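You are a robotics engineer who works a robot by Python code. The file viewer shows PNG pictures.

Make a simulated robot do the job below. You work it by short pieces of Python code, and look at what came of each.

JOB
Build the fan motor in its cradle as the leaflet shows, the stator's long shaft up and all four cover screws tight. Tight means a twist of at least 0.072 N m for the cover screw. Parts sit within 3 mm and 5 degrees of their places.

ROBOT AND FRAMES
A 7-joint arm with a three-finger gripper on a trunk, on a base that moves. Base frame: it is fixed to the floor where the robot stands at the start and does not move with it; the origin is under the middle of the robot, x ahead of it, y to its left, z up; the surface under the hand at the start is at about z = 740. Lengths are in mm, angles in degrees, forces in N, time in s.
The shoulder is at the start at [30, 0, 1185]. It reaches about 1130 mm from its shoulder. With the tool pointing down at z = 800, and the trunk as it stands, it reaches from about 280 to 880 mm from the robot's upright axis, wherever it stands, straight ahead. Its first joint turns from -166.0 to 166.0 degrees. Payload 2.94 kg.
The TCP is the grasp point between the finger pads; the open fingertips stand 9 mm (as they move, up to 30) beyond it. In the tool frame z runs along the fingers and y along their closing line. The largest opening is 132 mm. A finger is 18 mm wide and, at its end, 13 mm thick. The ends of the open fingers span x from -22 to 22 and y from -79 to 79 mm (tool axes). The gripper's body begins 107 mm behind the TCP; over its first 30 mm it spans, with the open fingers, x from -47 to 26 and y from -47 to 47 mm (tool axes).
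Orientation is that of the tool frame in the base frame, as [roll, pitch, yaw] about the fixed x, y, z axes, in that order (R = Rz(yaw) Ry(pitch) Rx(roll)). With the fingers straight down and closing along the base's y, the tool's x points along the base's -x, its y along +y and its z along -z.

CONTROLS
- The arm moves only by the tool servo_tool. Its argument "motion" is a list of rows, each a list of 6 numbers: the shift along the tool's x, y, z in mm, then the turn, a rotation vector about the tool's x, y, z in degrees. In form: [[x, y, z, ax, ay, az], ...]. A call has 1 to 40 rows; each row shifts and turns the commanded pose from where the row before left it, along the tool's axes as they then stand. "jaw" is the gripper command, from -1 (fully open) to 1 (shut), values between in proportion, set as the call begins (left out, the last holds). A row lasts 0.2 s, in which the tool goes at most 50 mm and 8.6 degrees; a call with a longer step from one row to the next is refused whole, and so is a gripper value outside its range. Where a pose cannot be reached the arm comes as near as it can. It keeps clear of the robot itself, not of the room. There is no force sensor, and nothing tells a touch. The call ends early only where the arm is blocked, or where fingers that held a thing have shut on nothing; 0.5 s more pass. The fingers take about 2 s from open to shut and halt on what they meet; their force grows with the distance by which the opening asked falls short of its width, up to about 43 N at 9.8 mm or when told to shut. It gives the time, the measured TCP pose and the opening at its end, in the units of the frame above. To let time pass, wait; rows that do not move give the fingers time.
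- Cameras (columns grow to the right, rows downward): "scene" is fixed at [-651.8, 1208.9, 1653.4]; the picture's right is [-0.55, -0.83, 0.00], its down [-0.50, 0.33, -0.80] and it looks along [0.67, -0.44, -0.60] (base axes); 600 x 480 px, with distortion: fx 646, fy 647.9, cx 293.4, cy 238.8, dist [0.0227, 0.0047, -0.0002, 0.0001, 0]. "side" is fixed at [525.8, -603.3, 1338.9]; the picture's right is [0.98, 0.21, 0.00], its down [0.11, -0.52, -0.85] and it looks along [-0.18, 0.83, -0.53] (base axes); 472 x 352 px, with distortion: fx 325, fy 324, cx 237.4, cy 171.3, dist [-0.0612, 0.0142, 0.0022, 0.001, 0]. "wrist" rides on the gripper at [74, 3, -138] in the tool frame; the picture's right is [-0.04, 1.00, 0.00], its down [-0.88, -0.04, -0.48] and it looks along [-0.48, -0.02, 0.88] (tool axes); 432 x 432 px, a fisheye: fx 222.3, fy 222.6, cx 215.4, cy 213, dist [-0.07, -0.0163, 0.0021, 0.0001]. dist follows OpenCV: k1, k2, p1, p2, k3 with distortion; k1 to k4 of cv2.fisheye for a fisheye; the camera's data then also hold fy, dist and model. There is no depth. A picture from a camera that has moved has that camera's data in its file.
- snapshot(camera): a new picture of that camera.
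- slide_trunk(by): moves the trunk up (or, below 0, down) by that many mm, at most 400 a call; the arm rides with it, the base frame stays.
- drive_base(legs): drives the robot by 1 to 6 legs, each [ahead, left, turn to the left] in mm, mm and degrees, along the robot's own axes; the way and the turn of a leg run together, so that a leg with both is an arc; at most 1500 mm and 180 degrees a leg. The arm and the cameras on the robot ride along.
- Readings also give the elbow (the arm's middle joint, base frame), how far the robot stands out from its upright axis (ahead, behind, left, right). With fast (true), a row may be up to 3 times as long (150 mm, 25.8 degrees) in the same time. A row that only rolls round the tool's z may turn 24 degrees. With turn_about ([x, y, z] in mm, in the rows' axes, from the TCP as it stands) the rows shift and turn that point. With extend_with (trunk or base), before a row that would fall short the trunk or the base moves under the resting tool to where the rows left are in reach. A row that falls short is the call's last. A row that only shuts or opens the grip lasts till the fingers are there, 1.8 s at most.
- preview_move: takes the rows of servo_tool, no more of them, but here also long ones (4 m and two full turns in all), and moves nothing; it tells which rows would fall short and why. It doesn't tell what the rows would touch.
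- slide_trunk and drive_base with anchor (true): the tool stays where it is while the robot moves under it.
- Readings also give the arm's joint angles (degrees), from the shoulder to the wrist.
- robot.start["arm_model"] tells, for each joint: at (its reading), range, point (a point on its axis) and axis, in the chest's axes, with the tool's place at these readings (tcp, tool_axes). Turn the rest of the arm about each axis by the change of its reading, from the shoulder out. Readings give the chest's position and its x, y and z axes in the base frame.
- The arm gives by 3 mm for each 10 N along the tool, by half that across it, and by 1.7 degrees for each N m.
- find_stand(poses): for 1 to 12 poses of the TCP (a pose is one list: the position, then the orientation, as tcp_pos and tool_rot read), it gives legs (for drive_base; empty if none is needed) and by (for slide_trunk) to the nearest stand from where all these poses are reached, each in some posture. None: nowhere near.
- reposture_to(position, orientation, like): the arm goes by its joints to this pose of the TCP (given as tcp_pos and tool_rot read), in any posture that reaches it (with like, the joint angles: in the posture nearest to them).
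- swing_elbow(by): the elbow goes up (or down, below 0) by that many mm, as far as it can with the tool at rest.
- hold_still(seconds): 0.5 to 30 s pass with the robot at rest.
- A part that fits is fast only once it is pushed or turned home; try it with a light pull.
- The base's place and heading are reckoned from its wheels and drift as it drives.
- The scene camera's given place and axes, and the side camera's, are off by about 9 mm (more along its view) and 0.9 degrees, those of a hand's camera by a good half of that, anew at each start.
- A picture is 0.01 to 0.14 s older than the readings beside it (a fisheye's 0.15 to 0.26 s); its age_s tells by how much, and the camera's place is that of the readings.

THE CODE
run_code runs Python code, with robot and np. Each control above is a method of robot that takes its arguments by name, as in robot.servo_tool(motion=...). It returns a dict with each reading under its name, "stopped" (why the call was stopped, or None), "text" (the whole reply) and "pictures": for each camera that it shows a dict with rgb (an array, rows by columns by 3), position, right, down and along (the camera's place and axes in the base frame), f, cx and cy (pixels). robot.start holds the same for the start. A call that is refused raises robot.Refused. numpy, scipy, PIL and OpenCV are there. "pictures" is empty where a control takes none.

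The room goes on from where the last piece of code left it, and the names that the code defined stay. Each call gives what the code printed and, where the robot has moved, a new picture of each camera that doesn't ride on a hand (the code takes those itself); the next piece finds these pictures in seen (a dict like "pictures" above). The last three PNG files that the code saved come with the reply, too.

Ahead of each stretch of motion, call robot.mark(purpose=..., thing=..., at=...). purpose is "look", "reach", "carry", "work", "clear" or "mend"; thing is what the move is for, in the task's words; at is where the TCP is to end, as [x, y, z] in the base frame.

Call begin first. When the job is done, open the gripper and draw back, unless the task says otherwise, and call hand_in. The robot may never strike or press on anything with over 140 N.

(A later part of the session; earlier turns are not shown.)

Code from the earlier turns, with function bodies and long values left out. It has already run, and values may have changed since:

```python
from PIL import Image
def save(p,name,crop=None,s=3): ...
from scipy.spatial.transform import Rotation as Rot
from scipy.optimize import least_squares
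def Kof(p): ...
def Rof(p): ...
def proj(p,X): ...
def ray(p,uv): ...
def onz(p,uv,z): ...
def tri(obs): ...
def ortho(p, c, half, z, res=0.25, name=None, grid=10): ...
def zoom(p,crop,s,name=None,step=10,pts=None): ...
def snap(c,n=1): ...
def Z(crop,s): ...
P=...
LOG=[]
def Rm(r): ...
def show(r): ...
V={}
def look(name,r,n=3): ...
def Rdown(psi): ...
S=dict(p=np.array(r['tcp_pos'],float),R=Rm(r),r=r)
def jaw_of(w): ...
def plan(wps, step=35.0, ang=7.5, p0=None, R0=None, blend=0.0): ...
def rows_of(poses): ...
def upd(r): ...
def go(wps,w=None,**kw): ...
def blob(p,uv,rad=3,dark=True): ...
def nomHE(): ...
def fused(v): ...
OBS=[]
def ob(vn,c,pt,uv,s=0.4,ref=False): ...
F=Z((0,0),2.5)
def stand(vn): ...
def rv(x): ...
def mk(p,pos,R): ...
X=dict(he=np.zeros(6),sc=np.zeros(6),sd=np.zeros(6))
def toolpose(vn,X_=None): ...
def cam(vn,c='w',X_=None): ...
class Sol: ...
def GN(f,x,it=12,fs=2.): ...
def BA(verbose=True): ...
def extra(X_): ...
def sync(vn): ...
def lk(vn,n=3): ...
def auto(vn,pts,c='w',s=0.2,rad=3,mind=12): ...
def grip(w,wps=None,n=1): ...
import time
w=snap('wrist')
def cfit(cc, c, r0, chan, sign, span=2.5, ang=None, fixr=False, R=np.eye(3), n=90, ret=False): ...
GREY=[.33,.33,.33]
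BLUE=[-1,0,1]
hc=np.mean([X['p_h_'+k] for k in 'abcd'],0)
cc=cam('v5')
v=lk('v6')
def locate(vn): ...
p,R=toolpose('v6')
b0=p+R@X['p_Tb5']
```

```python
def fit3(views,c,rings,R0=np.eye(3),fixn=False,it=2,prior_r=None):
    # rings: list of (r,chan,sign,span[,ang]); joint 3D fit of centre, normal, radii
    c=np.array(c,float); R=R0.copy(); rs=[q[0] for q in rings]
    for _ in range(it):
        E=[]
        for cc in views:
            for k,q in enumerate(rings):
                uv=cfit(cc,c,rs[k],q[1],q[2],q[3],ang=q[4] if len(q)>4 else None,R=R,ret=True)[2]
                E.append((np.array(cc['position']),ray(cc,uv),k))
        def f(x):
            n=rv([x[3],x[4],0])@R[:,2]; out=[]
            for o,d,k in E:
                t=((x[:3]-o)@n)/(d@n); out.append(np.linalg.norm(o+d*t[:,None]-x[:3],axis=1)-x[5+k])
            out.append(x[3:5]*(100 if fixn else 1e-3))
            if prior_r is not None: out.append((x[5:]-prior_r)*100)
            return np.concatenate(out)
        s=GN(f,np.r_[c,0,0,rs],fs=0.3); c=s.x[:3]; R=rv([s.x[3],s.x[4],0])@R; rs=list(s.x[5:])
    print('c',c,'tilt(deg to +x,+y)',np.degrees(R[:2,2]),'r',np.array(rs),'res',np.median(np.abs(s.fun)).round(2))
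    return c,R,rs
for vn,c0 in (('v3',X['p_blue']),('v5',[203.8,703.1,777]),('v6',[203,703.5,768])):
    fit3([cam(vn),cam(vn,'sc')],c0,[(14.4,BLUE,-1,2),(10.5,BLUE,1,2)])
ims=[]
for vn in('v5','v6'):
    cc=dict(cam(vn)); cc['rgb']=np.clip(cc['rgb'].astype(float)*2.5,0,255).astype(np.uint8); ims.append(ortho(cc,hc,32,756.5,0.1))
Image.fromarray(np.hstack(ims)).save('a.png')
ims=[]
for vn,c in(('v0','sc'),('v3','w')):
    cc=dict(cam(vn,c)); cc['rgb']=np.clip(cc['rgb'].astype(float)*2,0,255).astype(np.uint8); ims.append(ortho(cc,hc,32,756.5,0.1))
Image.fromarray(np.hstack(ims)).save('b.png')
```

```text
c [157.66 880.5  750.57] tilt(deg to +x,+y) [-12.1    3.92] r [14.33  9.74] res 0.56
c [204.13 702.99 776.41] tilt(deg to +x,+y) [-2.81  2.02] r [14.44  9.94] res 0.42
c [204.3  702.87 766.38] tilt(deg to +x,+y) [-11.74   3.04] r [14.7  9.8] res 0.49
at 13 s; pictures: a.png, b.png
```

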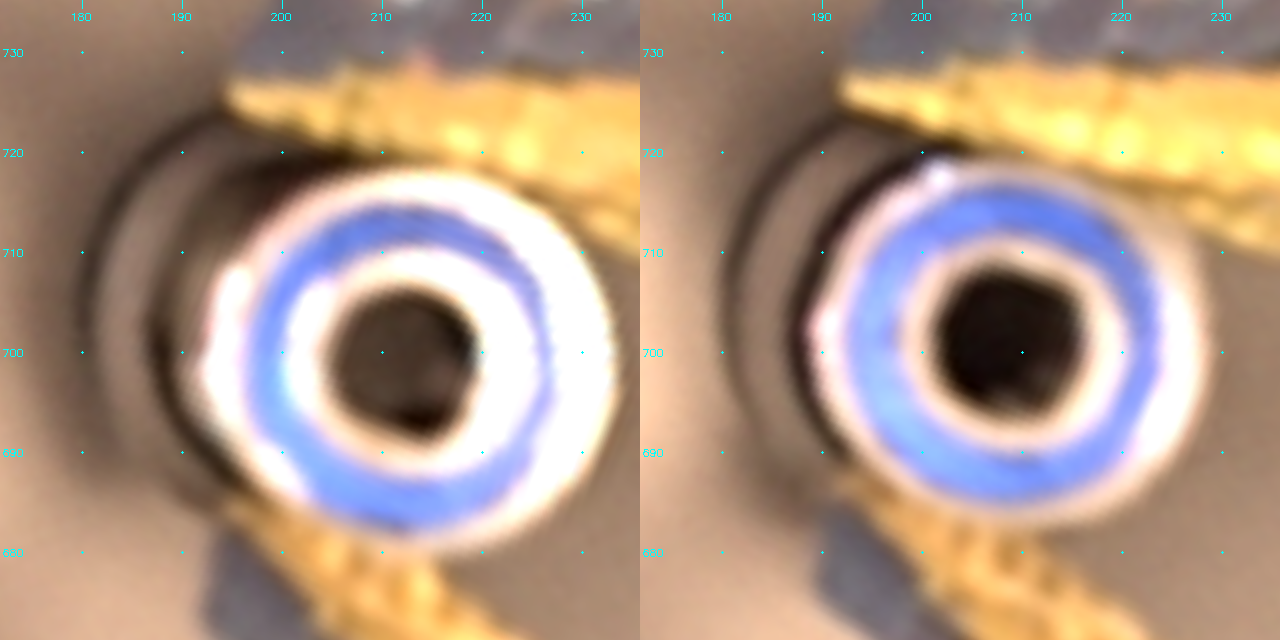

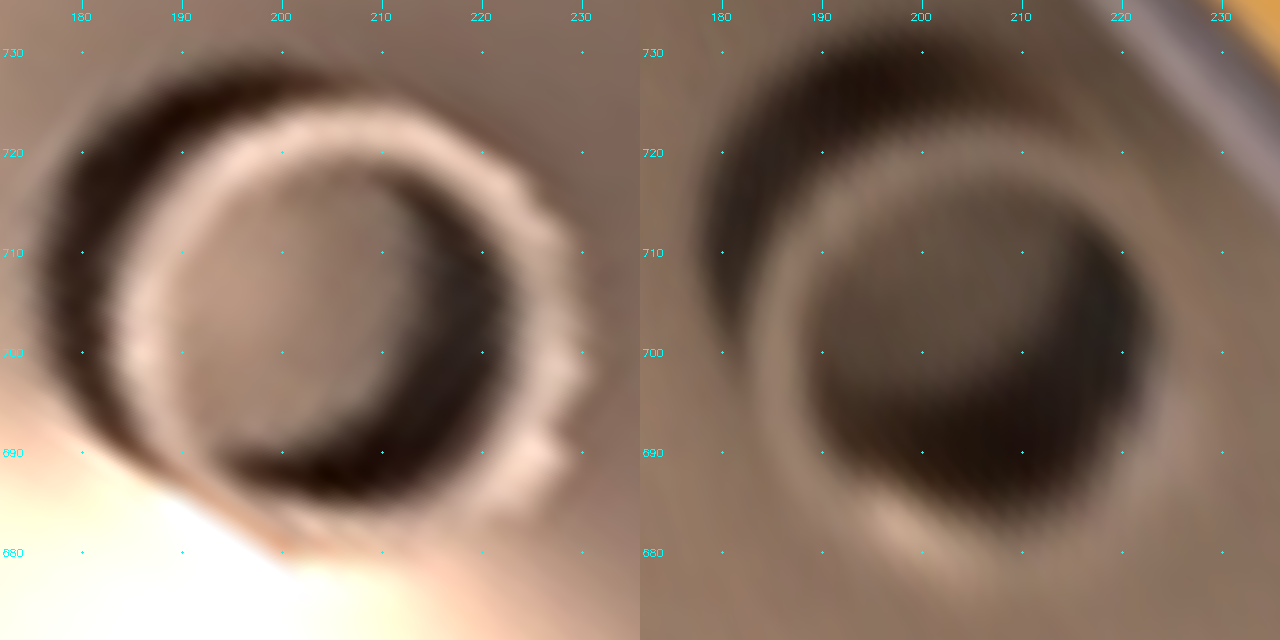

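```python
RC=[1,0,0]
for vn,c0 in (('v3',X['p_blue']),('v5',[203.8,703.1,777]),('v6',[203,703.5,768])):
    fit3([cam(vn)],c0,[(14.4,BLUE,-1,2),(10.5,BLUE,1,2)],prior_r=[14.45,10.55])
    fit3([cam(vn)],c0,[(14.6,RC,1,2),(10.3,RC,-1,1.5),(7.1,RC,1,1.5)],prior_r=[14.6,10.4,7.1])
fit3([cam('v0','sc'),cam('v3'),cam('v1'),cam('v0')],[hc[0],hc[1],758],[(17.5,GREY,1,3)],fixn=True)
for z in (756.5,758,759.5):
  for vn in('v5','v6'):
    print(z,vn,cfit(cam(vn),[hc[0],hc[1],z],22,GREY,-1,2,ang=np.arange(125,205,2)))
print(robot.snapshot(camera='wrist')['text'])
```

```text
c [158.47 880.22 749.  ] tilt(deg to +x,+y) [-0.55  0.85] r [14.45 10.55] res 0.1
c [158.2  880.21 749.16] tilt(deg to +x,+y) [-2.74  0.45] r [14.6 10.4  7.1] res 0.19
c [205.01 702.45 774.15] tilt(deg to +x,+y) [-1.48  0.88] r [14.45 10.55] res 0.13
c [204.98 702.47 773.87] tilt(deg to +x,+y) [-3.93  1.71] r [14.6 10.4  7.1] res 0.22
c [203.8  703.17 767.8 ] tilt(deg to +x,+y) [-5.27  0.63] r [14.45 10.55] res 0.1
c [203.3  703.41 768.93] tilt(deg to +x,+y) [-2.08  2.85] r [14.6 10.4  7.1] res 0.22
c [204.31 703.11 758.37] tilt(deg to +x,+y) [-0. -0.] r [17.34] res 0.39
756.5 v5 (array([204.46, 702.82, 756.5 ]), np.float64(22.98), 0.07, 40)
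756.5 v6 (array([203.75, 703.54, 756.5 ]), np.float64(22.01), 0.06, 40)
758 v5 (array([203.9 , 703.08, 758.  ]), np.float64(22.83), 0.07, 40)
758 v6 (array([203.13, 703.83, 758.  ]), np.float64(21.81), 0.07, 40)
759.5 v5 (array([203.3 , 703.38, 759.5 ]), np.float64(22.62), 0.07, 40)
759.5 v6 (array([202.6 , 704.08, 759.5 ]), np.float64(21.71), 0.07, 40)
taken
at 13 s; pictures: none, as the robot has not moved
```

```python
robot.mark(purpose='work',thing='blue bearing',at=[hc[0],hc[1],786])
r=grip(42,n=1)
r=go([([hc[0],hc[1],803],Rdown(160),14)])
v=lk('v7')
auto('v7',['h_a','h_b','h_d']); auto('v7',['h_c'],rad=6); locate('v7')
zoom(v['w'],(150,140,280,260),7,'a.png')
zoom(v['sc'],(230,260,310,320),10,'b.png');
```

```text
t 13.5 pos [203.5, 704.4, 789.5] rot [179.9, -0.1, 159.9] w 41.5 q [-54.7, 28.1, 38.0, 93.8, 0.7, 19.9, 74.5] stopped None
t 14.2 pos [203.7, 701.3, 799.8] rot [-179.9, -0.1, 159.9] w 41.5 q [-54.7, 26.7, 37.7, 94.8, 0.4, 20.6, 74.7] stopped None
 rows 1 err [-0.13 -1.85 -3.2 ] rot err [-0.06  0.13 -0.1 ]
v7 fused [203.59 701.56 800.13] [-179.93   -0.14  159.91]
v7 h_a [210.7 281.7] [-0.67 -0.49] 55.8
v7 h_b [111.93 201.68] [-1.19 -1.25] 69.4
v7 h_d [313.49 206.85] [-0.07 -1.47] 52.8
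v7 h_c [215.43  91.17] [-1.06 -1.92] 67.3
v7 d [ 1.65  0.06 -0.48  0.02  0.01 -0.03] cost 13.4 pose [205.24 701.62 799.65]
at 14 s; pictures: scene, side, a.png, b.png
```

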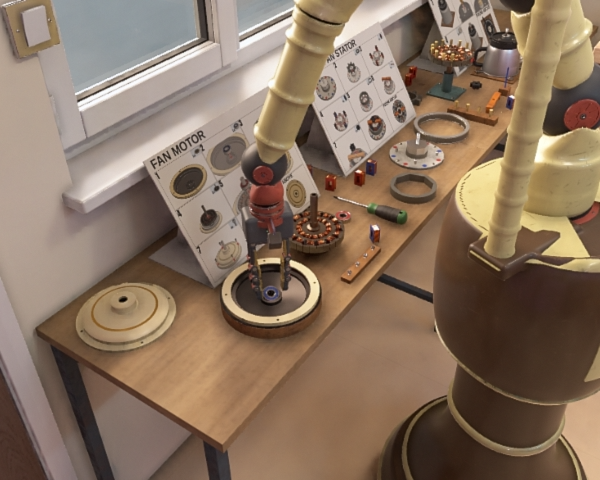

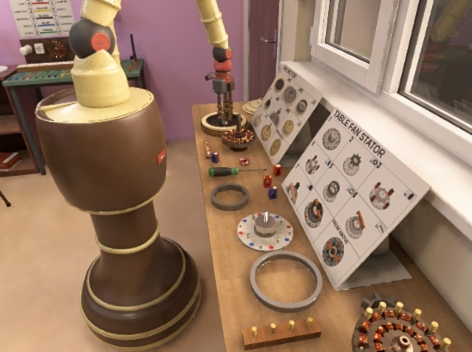

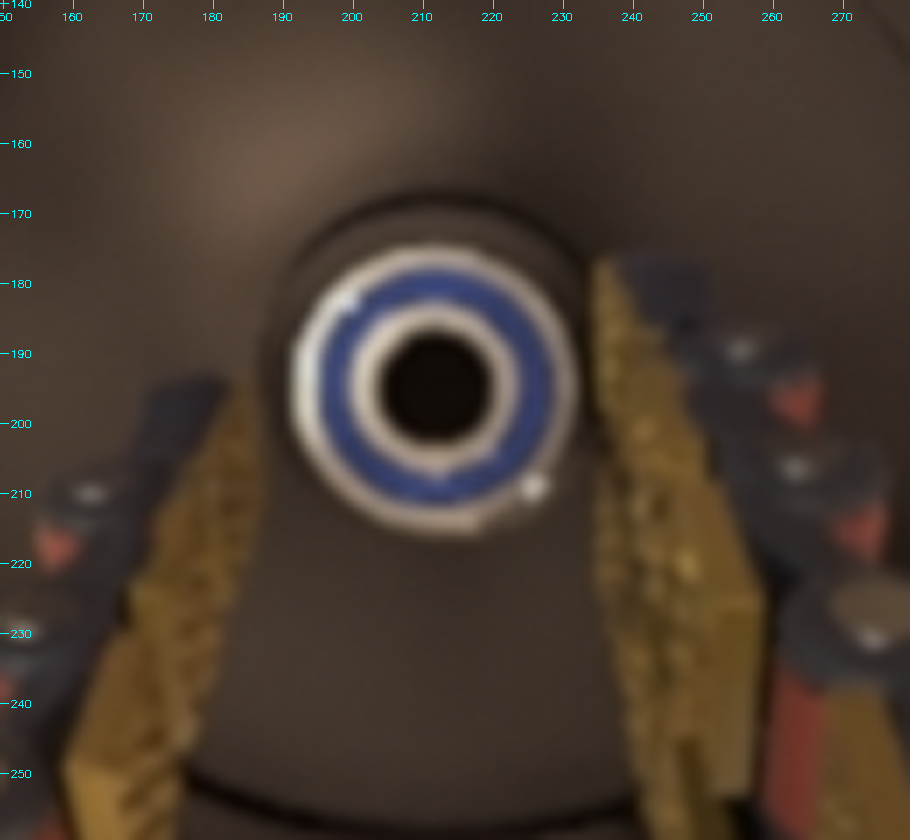

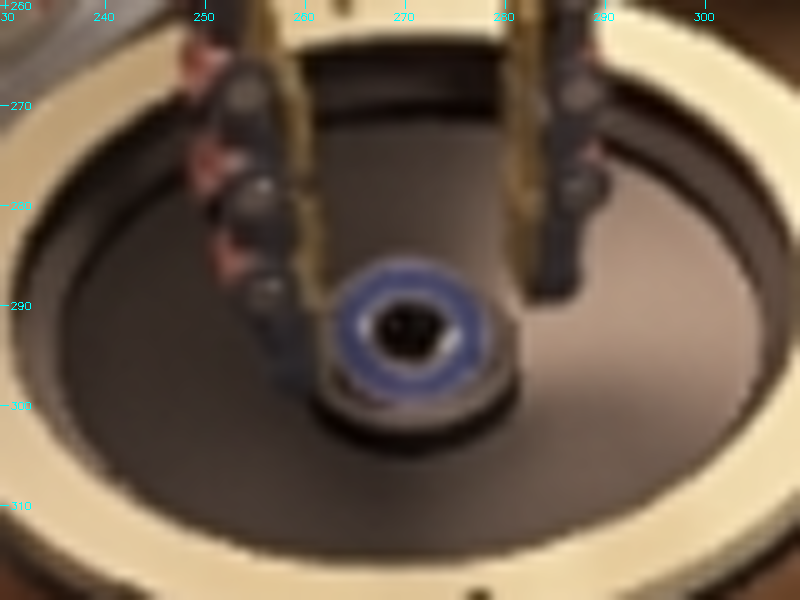

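```python
R0=rv([-6,-17,0])
c,Rb,_=fit3([cam('v7')],[203,703.3,764],[(14.4,BLUE,-1,2),(10.5,BLUE,1,2)],R0=R0,prior_r=[14.45,10.55])
c,Rb,_=fit3([cam('v7'),cam('v7','sc')],[203,703.3,764],[(14.4,BLUE,-1,2.5),(7.1,GREY,1,2)],R0=R0)
def circ(c,r,R=np.eye(3),n=60):
    a=np.linspace(0,2*np.pi,n,endpoint=False); return np.array(c)+np.c_[r*np.cos(a),r*np.sin(a),0*a]@R.T
pts=np.vstack([circ(c,17.5,Rb),circ(c,14.5,Rb),circ([hc[0],hc[1],758.6],22.5)])
zoom(V['v7']['w'],(170,150,255,235),10,'a.png',pts=proj(cam('v7'),pts))
zoom(V['v7']['sc'],(250,275,292,312),20,'b.png',pts=proj(cam('v7','sc'),pts))
for vn,c0 in (('v3',X['p_blue']),('v5',[203.8,703.1,777]),('v6',[203,703.5,768])):
    fit3([cam(vn),cam(vn,'sc')],c0,[(7.1,GREY,1,2)])
pts=np.vstack([circ([hc[0],hc[1],758.6],r_,n=40) for r_ in(17.75,22.3)])
zoom(V['v0']['sc'],(250,275,292,312),20,'c.png',pts=proj(cam('v0','sc'),pts));
```

```text
c [201.92 703.64 766.33] tilt(deg to +x,+y) [-24.    -0.74] r [14.45 10.55] res 0.14
c [202.41 703.76 765.4 ] tilt(deg to +x,+y) [-23.26   9.22] r [14.51  7.04] res 0.23
c [158.02 880.39 749.83] tilt(deg to +x,+y) [0.66 1.21] r [7.11] res 0.13
c [203.77 703.43 777.14] tilt(deg to +x,+y) [ 0.39 -1.12] r [6.9] res 0.22
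c [204.84 702.63 765.36] tilt(deg to +x,+y) [-3.21 -3.55] r [7.15] res 0.21
at 14 s; pictures: a.png, b.png, c.png
```

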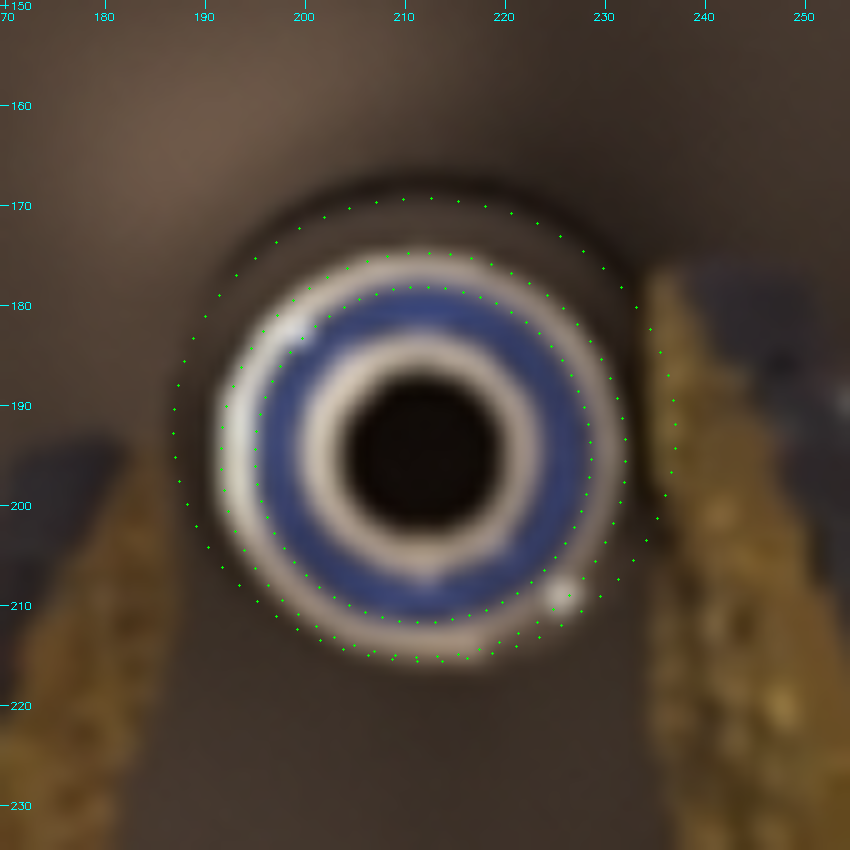

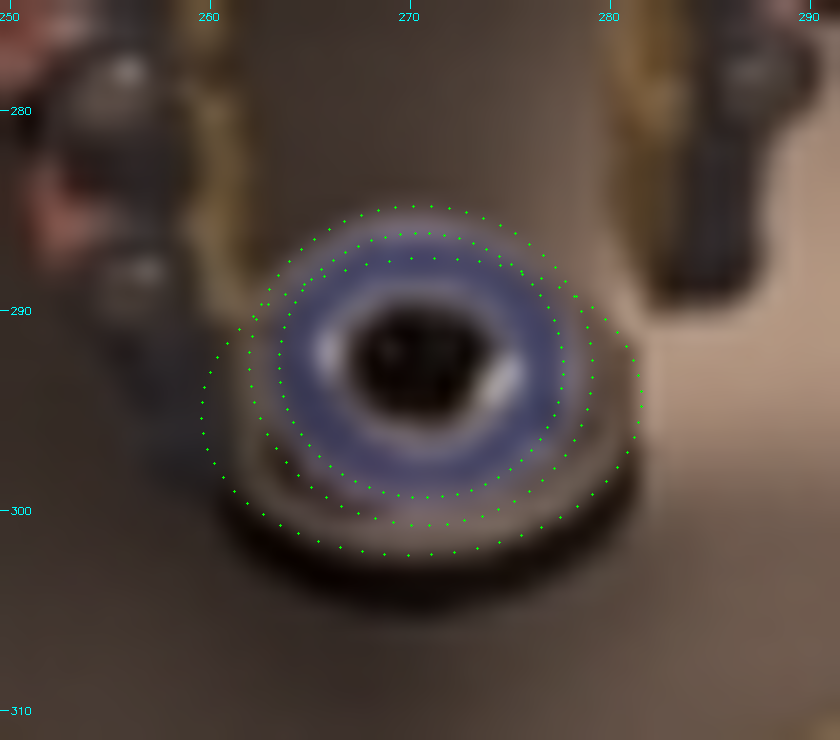

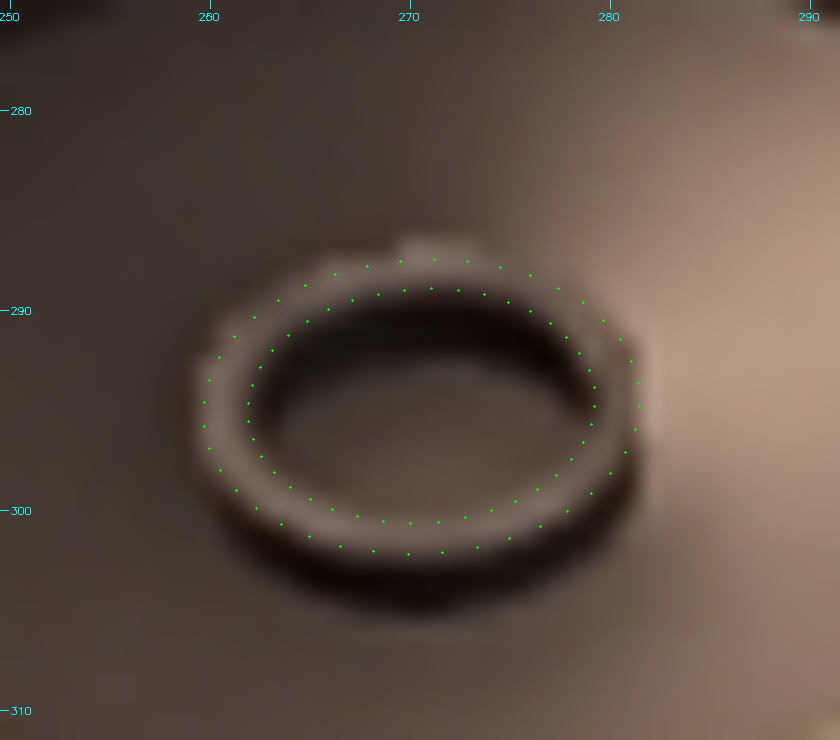

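```python
def upd(r):
    S['mp']=np.array(r['tcp_pos'],float); S['mR']=Rm(r); S['r']=r; LOG.append({k:v for k,v in r.items() if k!='pictures'}); show(r)
def run(rows,p,R,w=None,**kw):
    args=dict(motion=rows,**kw)
    if w is not None: args['jaw']=jaw_of(w)
    r=robot.servo_tool(**args); upd(r); S['p']=np.array(p,float); S['R']=R
    print(' rows',len(rows),'err',S['mp']-p,'rot err',np.degrees(Rot.from_matrix(S['mR']@R.T).as_rotvec()))
    if r['stopped']: print(r['text']); raise RuntimeError('stopped')
    return r
def go(wps,w=None,pre=0,post=0,**kw):
    rows,p,R=plan(wps,**kw); return run([[0]*6]*pre+rows+[[0]*6]*post,p,R,w)
def grip(w,wps=[],n=1): return go(wps,w,post=n)
def lk(vn,n=3,wait=True,free=True,holes=''):
    if wait: upd(robot.hold_still(seconds=0.5))
    v=look(vn,S['r'],n); stand(vn); v['cp']=S['p'].copy(); v['cR']=S['R'].copy()
    if holes:
        for k in holes:
            d=np.linalg.norm(X['p_h_'+k]-cam(vn)['position']); auto(vn,['h_'+k],rad=int(np.clip(round(900/d),3,6)))
        locate(vn)
    p,R=toolpose(vn); print(vn,'pose',p,Rot.from_matrix(R).as_euler('xyz',degrees=True),'minus cmd',p-v['cp'])
    if free: S['p'],S['R']=p,R
    else: S['p'],S['R']=v['cp'],v['cR']
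    return v
v=lk('v8',holes='abcd')
robot.mark(purpose='mend',thing='blue bearing',at=[203.5,703.3,790])
r=go([([203.6,703.2,789.8],Rdown(160),10)])
r=grip(30)
zoom(snap('scene'),(230,260,310,320),10,'b.png');
```

```text
t 14.7 pos [204.0, 701.1, 800.3] rot [-179.9, -0.1, 159.9] w 41.5 q [-54.7, 26.6, 37.7, 94.9, 0.4, 20.7, 74.7] stopped None
v8 h_a [210.82 281.16] [-0.53 -0.79] 52.5
v8 h_b [112.19 201.1 ] [-0.33 -0.96] 69.1
v8 h_c [215.58  90.79] [-0.57 -0.73] 73.5
v8 h_d [313.48 206.27] [-0.29 -0.97] 56.5
v8 d [ 0.8   0.12  0.41 -0.01 -0.01  0.01] cost 4.6 pose [204.66 701.45 801.04]
v8 pose [204.66 701.45 801.04] [-179.92   -0.13  159.91] minus cmd [-0.58 -0.17  1.39]
t 15.5 pos [203.5, 703.0, 790.8] rot [179.9, 0.4, 159.9] w 41.5 q [-55.1, 27.6, 38.2, 94.2, -1.1, 19.4, 76.6] stopped None
 rows 2 err [-0.1 -0.2  1. ] rot err [-0.04 -0.41 -0.1 ]
t 16.4 pos [203.3, 702.8, 790.7] rot [179.9, 0.4, 159.9] w 35.1 q [-55.1, 27.6, 38.2, 94.3, -1.0, 19.4, 76.4] stopped None
 rows 1 err [-0.3 -0.4  0.9] rot err [-0.04 -0.41 -0.1 ]
at 16 s; pictures: scene, side, b.png
```

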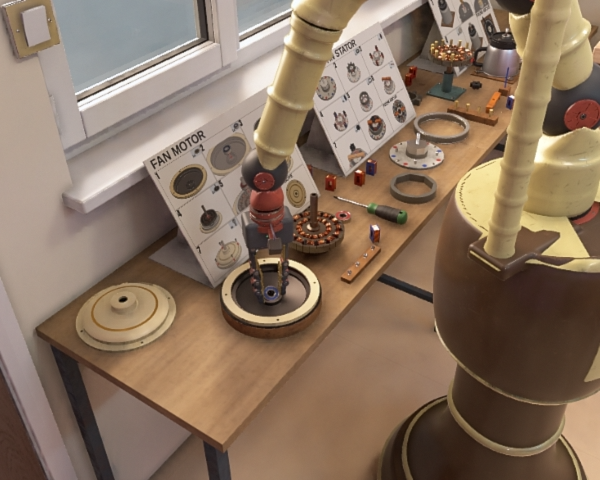

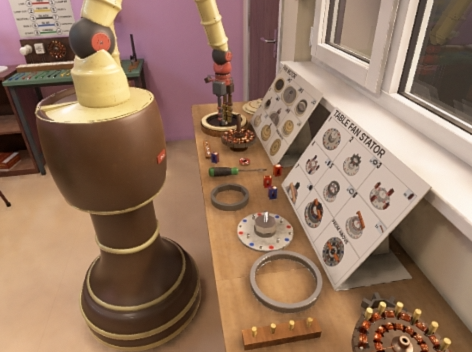

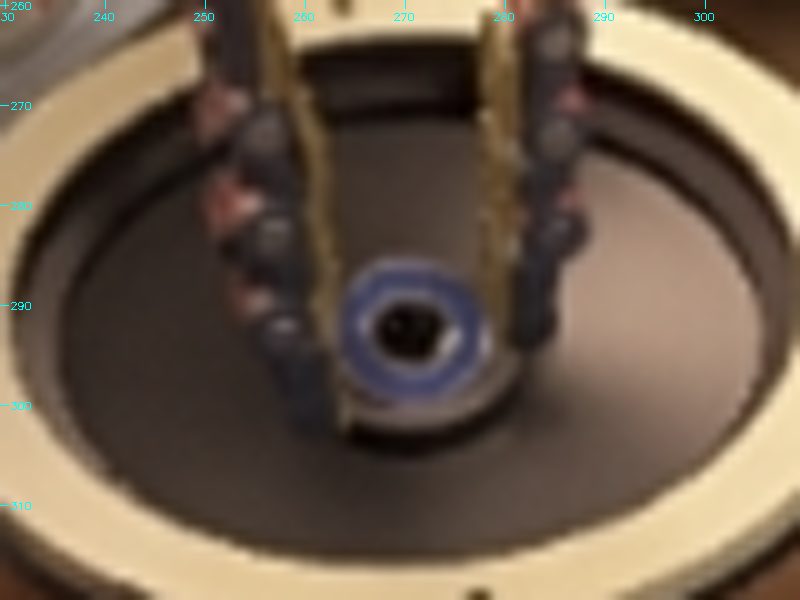

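```python
fl=hc+(X['p_h_b']-hc)*89.5/90.85
robot.mark(purpose='mend',thing='blue bearing',at=[fl[0],fl[1],813])
r=go([([202.6,703.6,800],None,5),([202,703,830],None,15),([fl[0],fl[1],832],Rdown(160),30),([fl[0],fl[1],820],None,12),([fl[0],fl[1],813.3],None,3.5)])
v=lk('v9',free=False)
zoom(v['w'],(110,110,320,300),5,'a.png')
zoom(v['sc'],(275,245,355,305),10,'b.png');
```

```text
t 19.2 pos [167.3, 619.9, 815.8] rot [-179.9, 0.2, 159.9] w 34.3 q [-52.6, 17.1, 42.3, 106.7, -1.1, 13.7, 74.2] stopped None
 rows 12 err [-0.62 -1.27  2.5 ] rot err [-0.16 -0.15 -0.1 ]
t 19.7 pos [166.4, 621.1, 813.2] rot [-179.8, 0.2, 159.9] w 34.3 q [-52.8, 17.2, 42.3, 106.7, -1.3, 13.7, 74.4] stopped None
v9 pose [166.47 620.79 814.43] [-179.85    0.28  159.93] minus cmd [-1.45 -0.38  1.13]
at 20 s; pictures: scene, side, a.png, b.png
```

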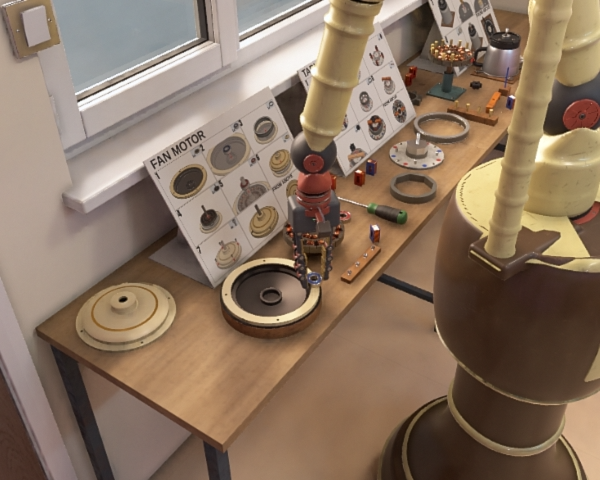

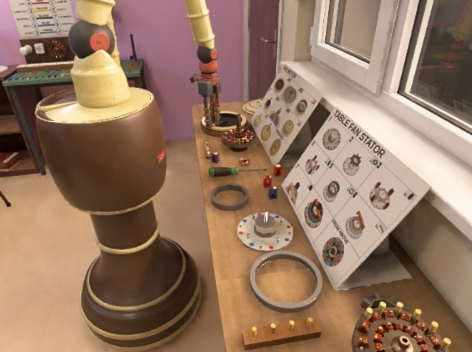

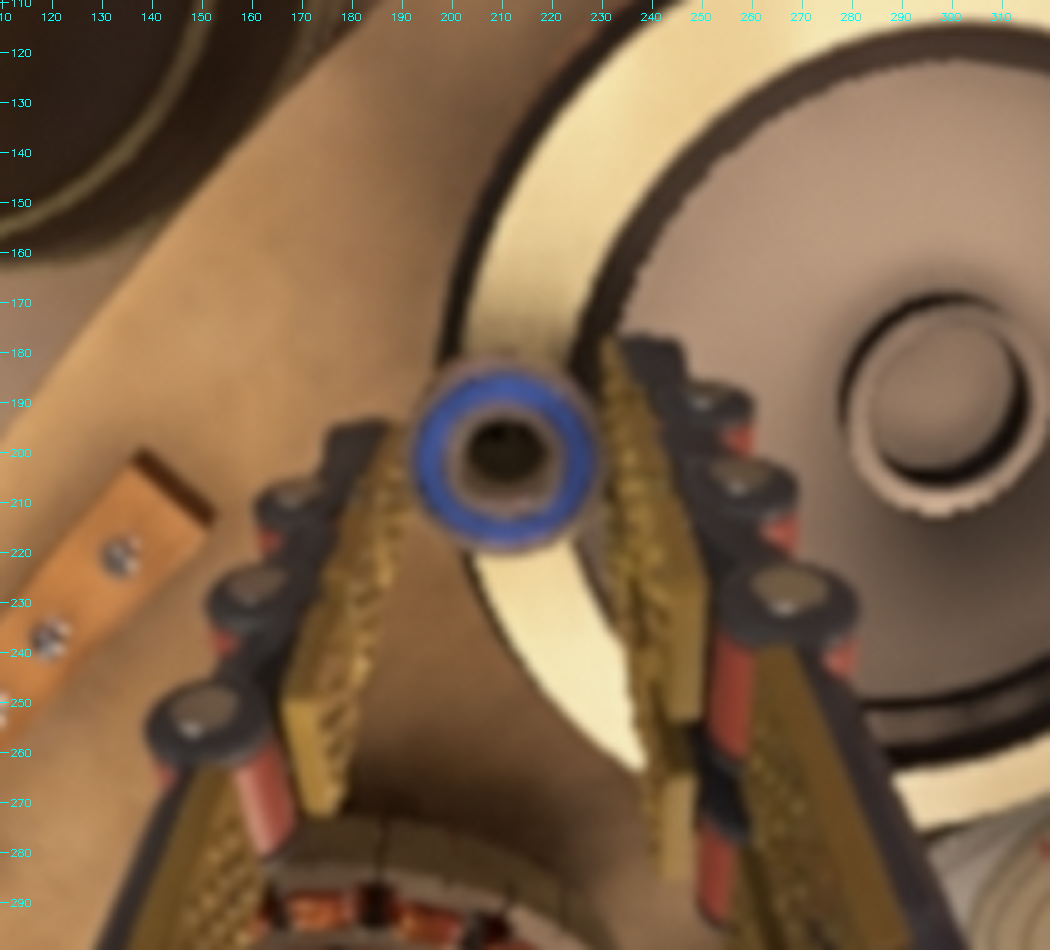

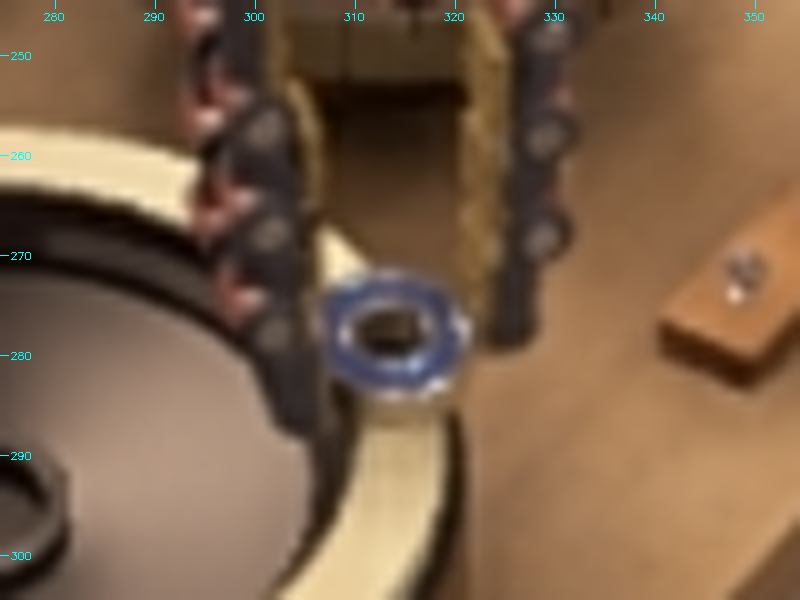

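```python
r=grip(41)
v=lk('v10',holes='cd')
cc=cam('v10')
c,Rb,_=fit3([cc],[166,621,787.6],[(14.4,BLUE,-1,2),(10.5,BLUE,1,2)],prior_r=[14.45,10.55])
fit3([cc,cam('v10','sc')],c,[(7.1,GREY,1,2)],fixn=True)
print(cfit(cc,[c[0],c[1],787.6],14.4,BLUE,-1),cfit(cc,[c[0],c[1],787.6],10.5,BLUE,1))
fit3([cc,cam('v10','sc'),cam('v3')],[hc[0],hc[1],758.5],[(17.5,GREY,1,2)],fixn=True)
zoom(v['w'],(170,130,350,260),6,'a.png')
zoom(v['w'],(90,190,170,290),10,'c.png')
zoom(v['sc'],(275,245,355,305),10,'b.png');
```

```text
t 20.6 pos [167.4, 620.6, 813.7] rot [-179.6, 0.2, 160.0] w 40.0 q [-52.7, 17.3, 42.3, 106.5, -1.2, 13.8, 74.2] stopped None
 rows 1 err [-0.52 -0.57  0.4 ] rot err [-0.44 -0.05 -0.  ]
t 21.1 pos [167.4, 620.5, 813.8] rot [-179.7, 0.2, 160.0] w 40.0 q [-52.7, 17.3, 42.3, 106.6, -1.2, 13.8, 74.3] stopped None
v10 h_c [318.75 106.55] [-0.61 -1.72] 61.7
v10 h_d [371.22 205.49] [ 0.23 -1.48] 34.2
v10 d [ 1.37 -0.18  0.16  0.   -0.   -0.1 ] cost 10.2 pose [168.57 620.91 813.87]
v10 pose [168.57 620.91 813.87] [-179.75    0.23  159.87] minus cmd [ 0.66 -0.26  0.57]
c [168.43 620.82 787.12] tilt(deg to +x,+y) [-0.4  -0.04] r [14.45 10.55] res 0.13
c [168.78 620.77 786.49] tilt(deg to +x,+y) [ 0. -0.] r [7.01] res 0.24
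(array([168.18, 620.81, 787.6 ]), np.float64(14.5), 0.09, 90) (array([168.27, 621.04, 787.6 ]), np.float64(10.43), 0.08, 90)
c [204.09 703.16 758.58] tilt(deg to +x,+y) [-0. -0.] r [17.75] res 0.44
at 21 s; pictures: scene, side, a.png, c.png, b.png
```

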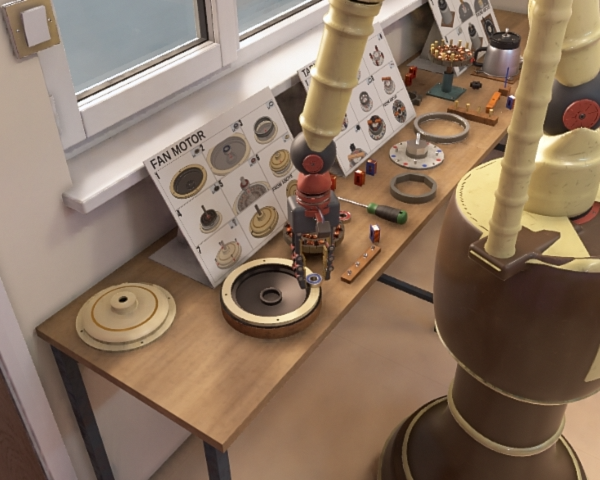

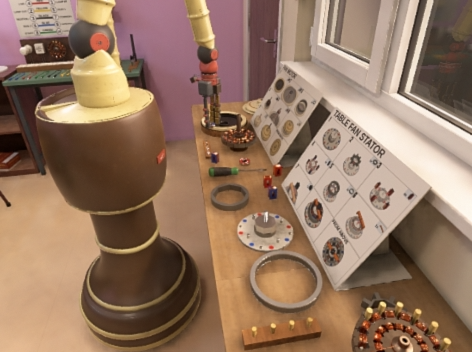

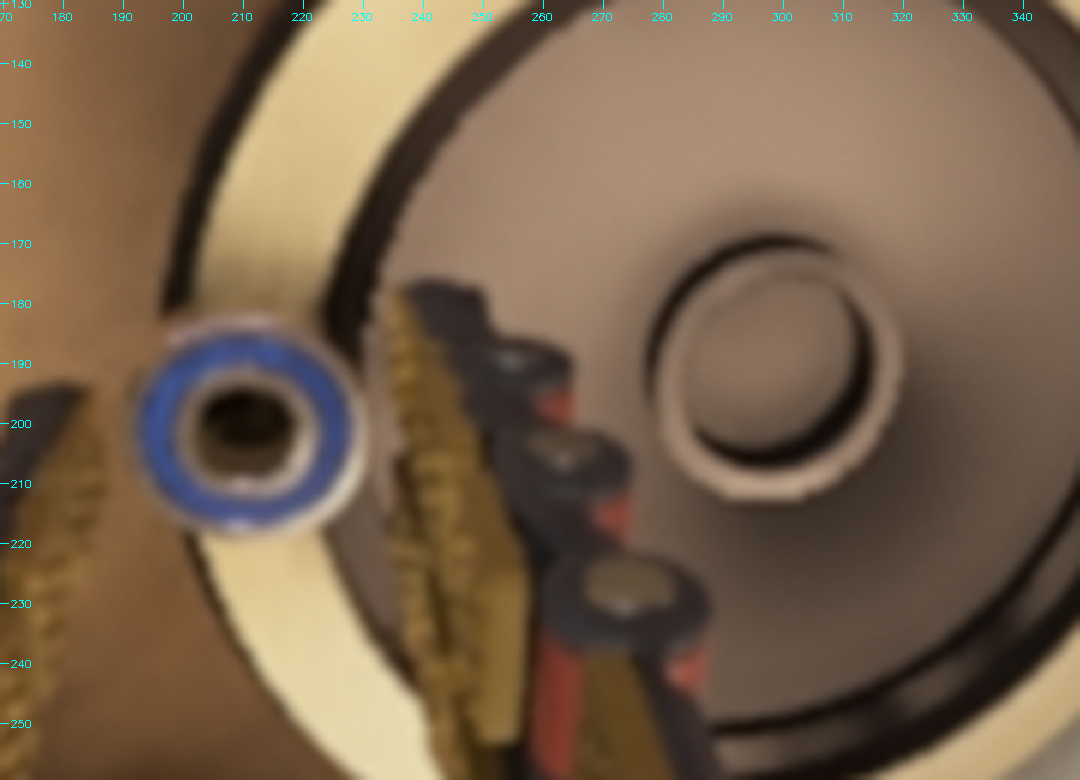

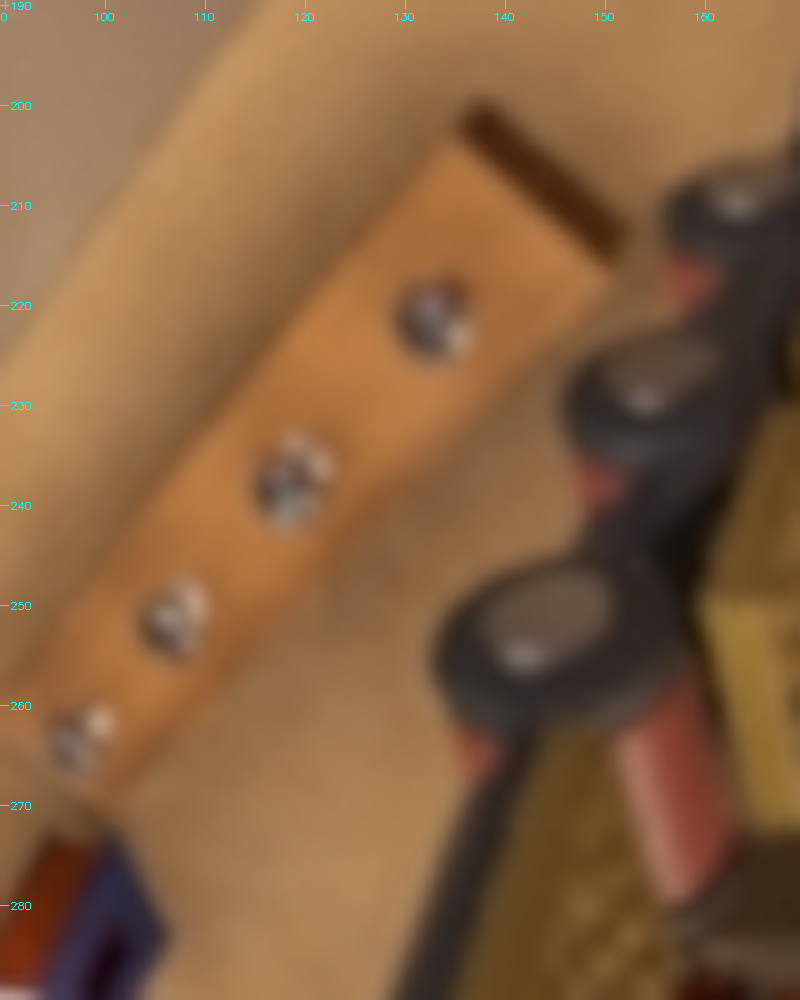

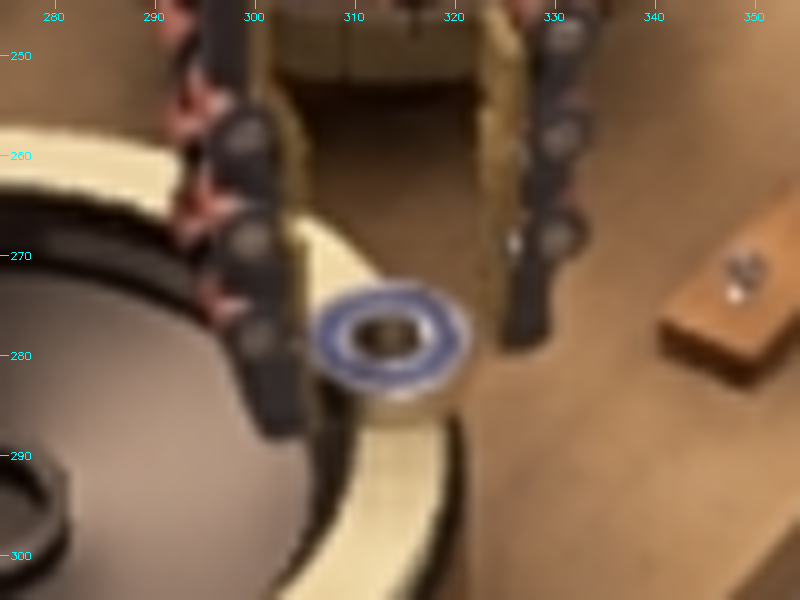

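```python
r=grip(24,[([168.4,620.9,812.7],Rdown(160))],n=3)
robot.mark(purpose='carry',thing='blue bearing',at=[hc[0],hc[1],791])
r=go([([169,622,825],None,12),([hc[0]-3,hc[1]-8,825],None,30),([hc[0],hc[1],806],None,16),([hc[0],hc[1],798.5],None,8)],blend=1)
v=lk('v11',holes='abcd')
cc=cam('v11'); p,R=toolpose('v11')
c,Rb,_=fit3([cc],p+R@[0,0,25.4],[(14.4,BLUE,-1,2),(10.5,BLUE,1,2)],prior_r=[14.45,10.55])
fit3([cc,cam('v11','sc')],c,[(7.1,GREY,1,2)],fixn=True)
print(cfit(cc,p+R@[0,0,25.4],14.4,BLUE,-1),cfit(cc,p+R@[0,0,25.4],10.5,BLUE,1))
Image.fromarray(np.hstack([zoom(V[k]['w'],(180,160,245,230),8) for k in('v10','v11')])).save('a.png')
zoom(v['sc'],(230,260,310,320),10,'b.png');
```

```text
t 22.0 pos [167.9, 621.8, 811.9] rot [179.8, 0.2, 160.4] w 34.2 q [-52.7, 17.3, 42.5, 106.6, -1.1, 13.0, 73.6] stopped None
 rows 4 err [-0.5  0.9 -0.8] rot err [ 0.12 -0.26  0.4 ]
t 24.1 pos [203.2, 703.1, 798.0] rot [179.7, -0.2, 160.4] w 34.2 q [-54.8, 26.5, 38.3, 94.5, 0.7, 20.1, 74.0] stopped None
 rows 8 err [-0.63 -0.05 -0.5 ] rot err [0.35 0.09 0.4 ]
t 24.6 pos [203.1, 703.4, 798.2] rot [179.7, -0.2, 160.4] w 34.2 q [-54.8, 26.5, 38.3, 94.5, 0.7, 20.2, 74.1] stopped None
v11 h_a [207.67 284.06] [ 0.43 -1.14] 58.8
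v11 h_b [108.98 203.96] [ 0.59 -1.27] 72.5
v11 h_c [213.17  93.45] [ 0.55 -1.22] 74.3
v11 h_d [311.05 210.  ] [ 0.51 -1.38] 57.0
v11 d [ 0.75 -0.79  0.6  -0.02 -0.01 -0.03] cost 7.2 pose [203.44 703.54 799.07]
v11 pose [203.44 703.54 799.07] [179.65  -0.17 160.38] minus cmd [-0.39  0.39  0.57]
c [203.22 703.82 773.65] tilt(deg to +x,+y) [-0.05  0.52] r [14.45 10.55] res 0.17
c [202.56 704.3  775.  ] tilt(deg to +x,+y) [ 0. -0.] r [6.86] res 0.22
(array([203.01, 703.67, 773.67]), np.float64(14.47), 0.09, 90) (array([203.41, 703.91, 773.67]), np.float64(10.54), 0.09, 90)
at 25 s; pictures: scene, side, a.png, b.png
```

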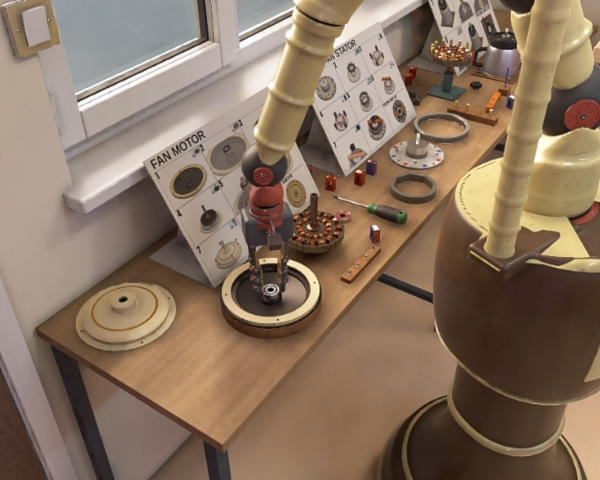

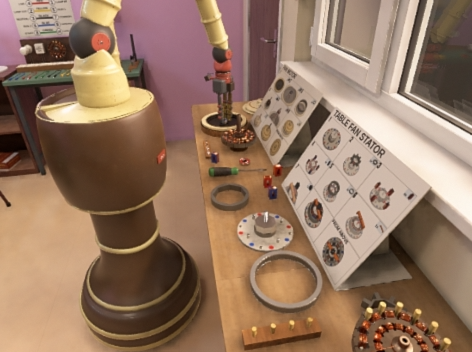

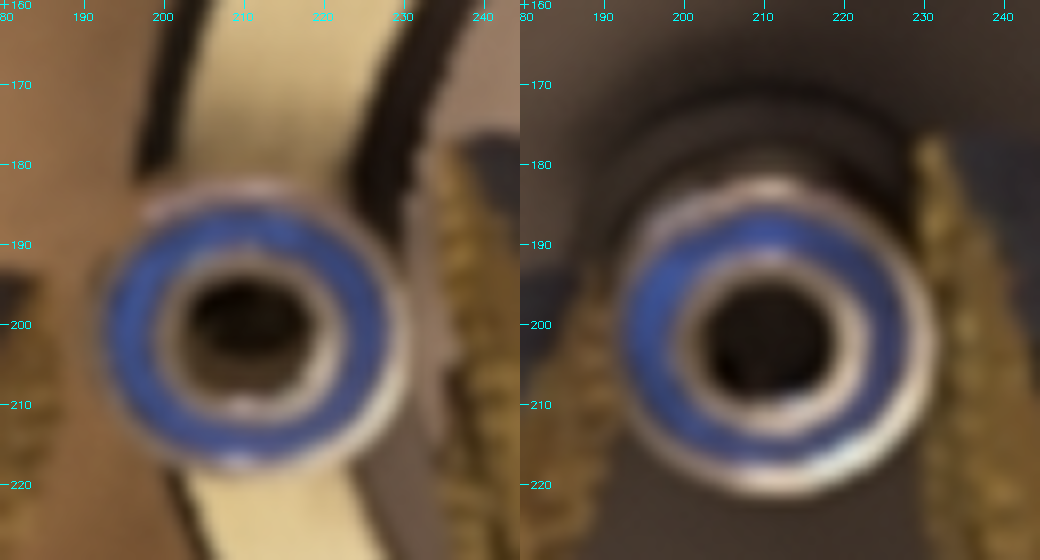

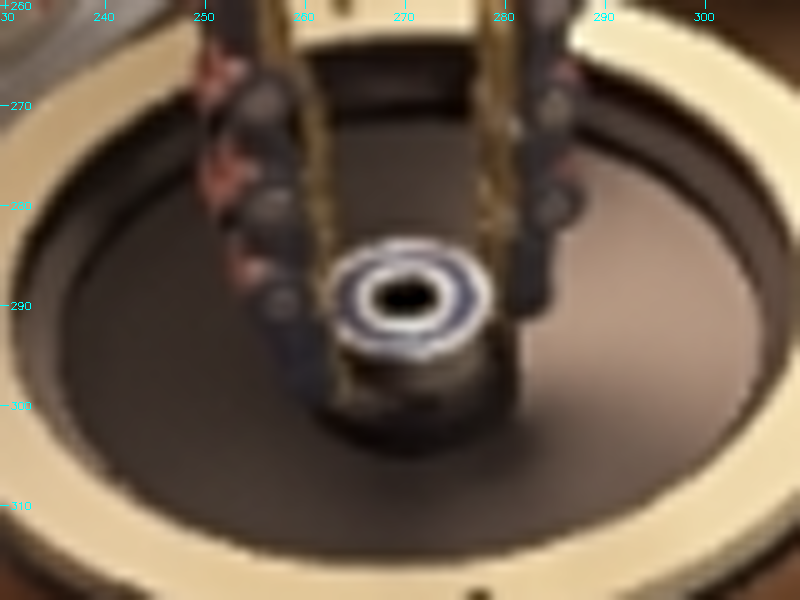

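```python
def wiggle(p,z0,z1,rad,n,turns,a0=0,R=None):
    return [([p[0]+rad*np.cos(a),p[1]+rad*np.sin(a),z],R,50) for a,z in zip(np.radians(a0)+np.linspace(0,2*np.pi*turns,n),np.linspace(z0,z1,n))]
p=S['p']+[0.5,-0.55,0]
r=go([([p[0],p[1],796.3],None)]+wiggle(p,795.3,793.2,0.8,9,1.33,160)+[([p[0],p[1],792.3],None),([p[0],p[1],791.3],None)])
v=lk('v12',holes='abcd',free=False)
cc=cam('v12'); p,R=toolpose('v12')
c,Rb,_=fit3([cc],p+R@[0,0,25.4],[(14.4,BLUE,-1,2),(10.5,BLUE,1,2)],prior_r=[14.45,10.55])
Image.fromarray(np.hstack([zoom(V[k]['w'],(180,160,245,230),8) for k in('v11','v12')])).save('a.png')
zoom(v['sc'],(230,260,310,320),10,'b.png');
```

```text
t 27.3 pos [203.3, 703.6, 790.4] rot [179.8, 0.1, 160.4] w 34.2 q [-54.9, 27.4, 38.6, 94.0, 0.2, 19.5, 74.5] stopped None
 rows 12 err [-0.64  0.61 -0.9 ] rot err [-0.23 -0.21  0.02]
t 27.8 pos [203.3, 703.6, 790.4] rot [179.8, 0.0, 160.5] w 34.2 q [-54.9, 27.5, 38.6, 93.9, 0.2, 19.6, 74.6] stopped None
v12 h_a [207.39 289.01] [ 0.88 -1.1 ] 49.8
v12 h_b [105.3  207.11] [ 0.99 -1.13] 70.3
v12 h_c [213.46  91.84] [ 1.18 -1.28] 63.4
v12 h_d [314.64 213.9 ] [ 1.02 -1.42] 52.0
v12 d [ 0.57 -1.2   0.51 -0.02 -0.02 -0.05] cost 10.0 pose [203.83 702.86 790.76]
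v12 pose [203.83 702.86 790.76] [179.76  -0.   160.47] minus cmd [-0.11 -0.13 -0.54]
c [203.52 703.16 765.75] tilt(deg to +x,+y) [-0.67  0.14] r [14.45 10.55] res 0.14
at 28 s; pictures: scene, side, a.png, b.png
```

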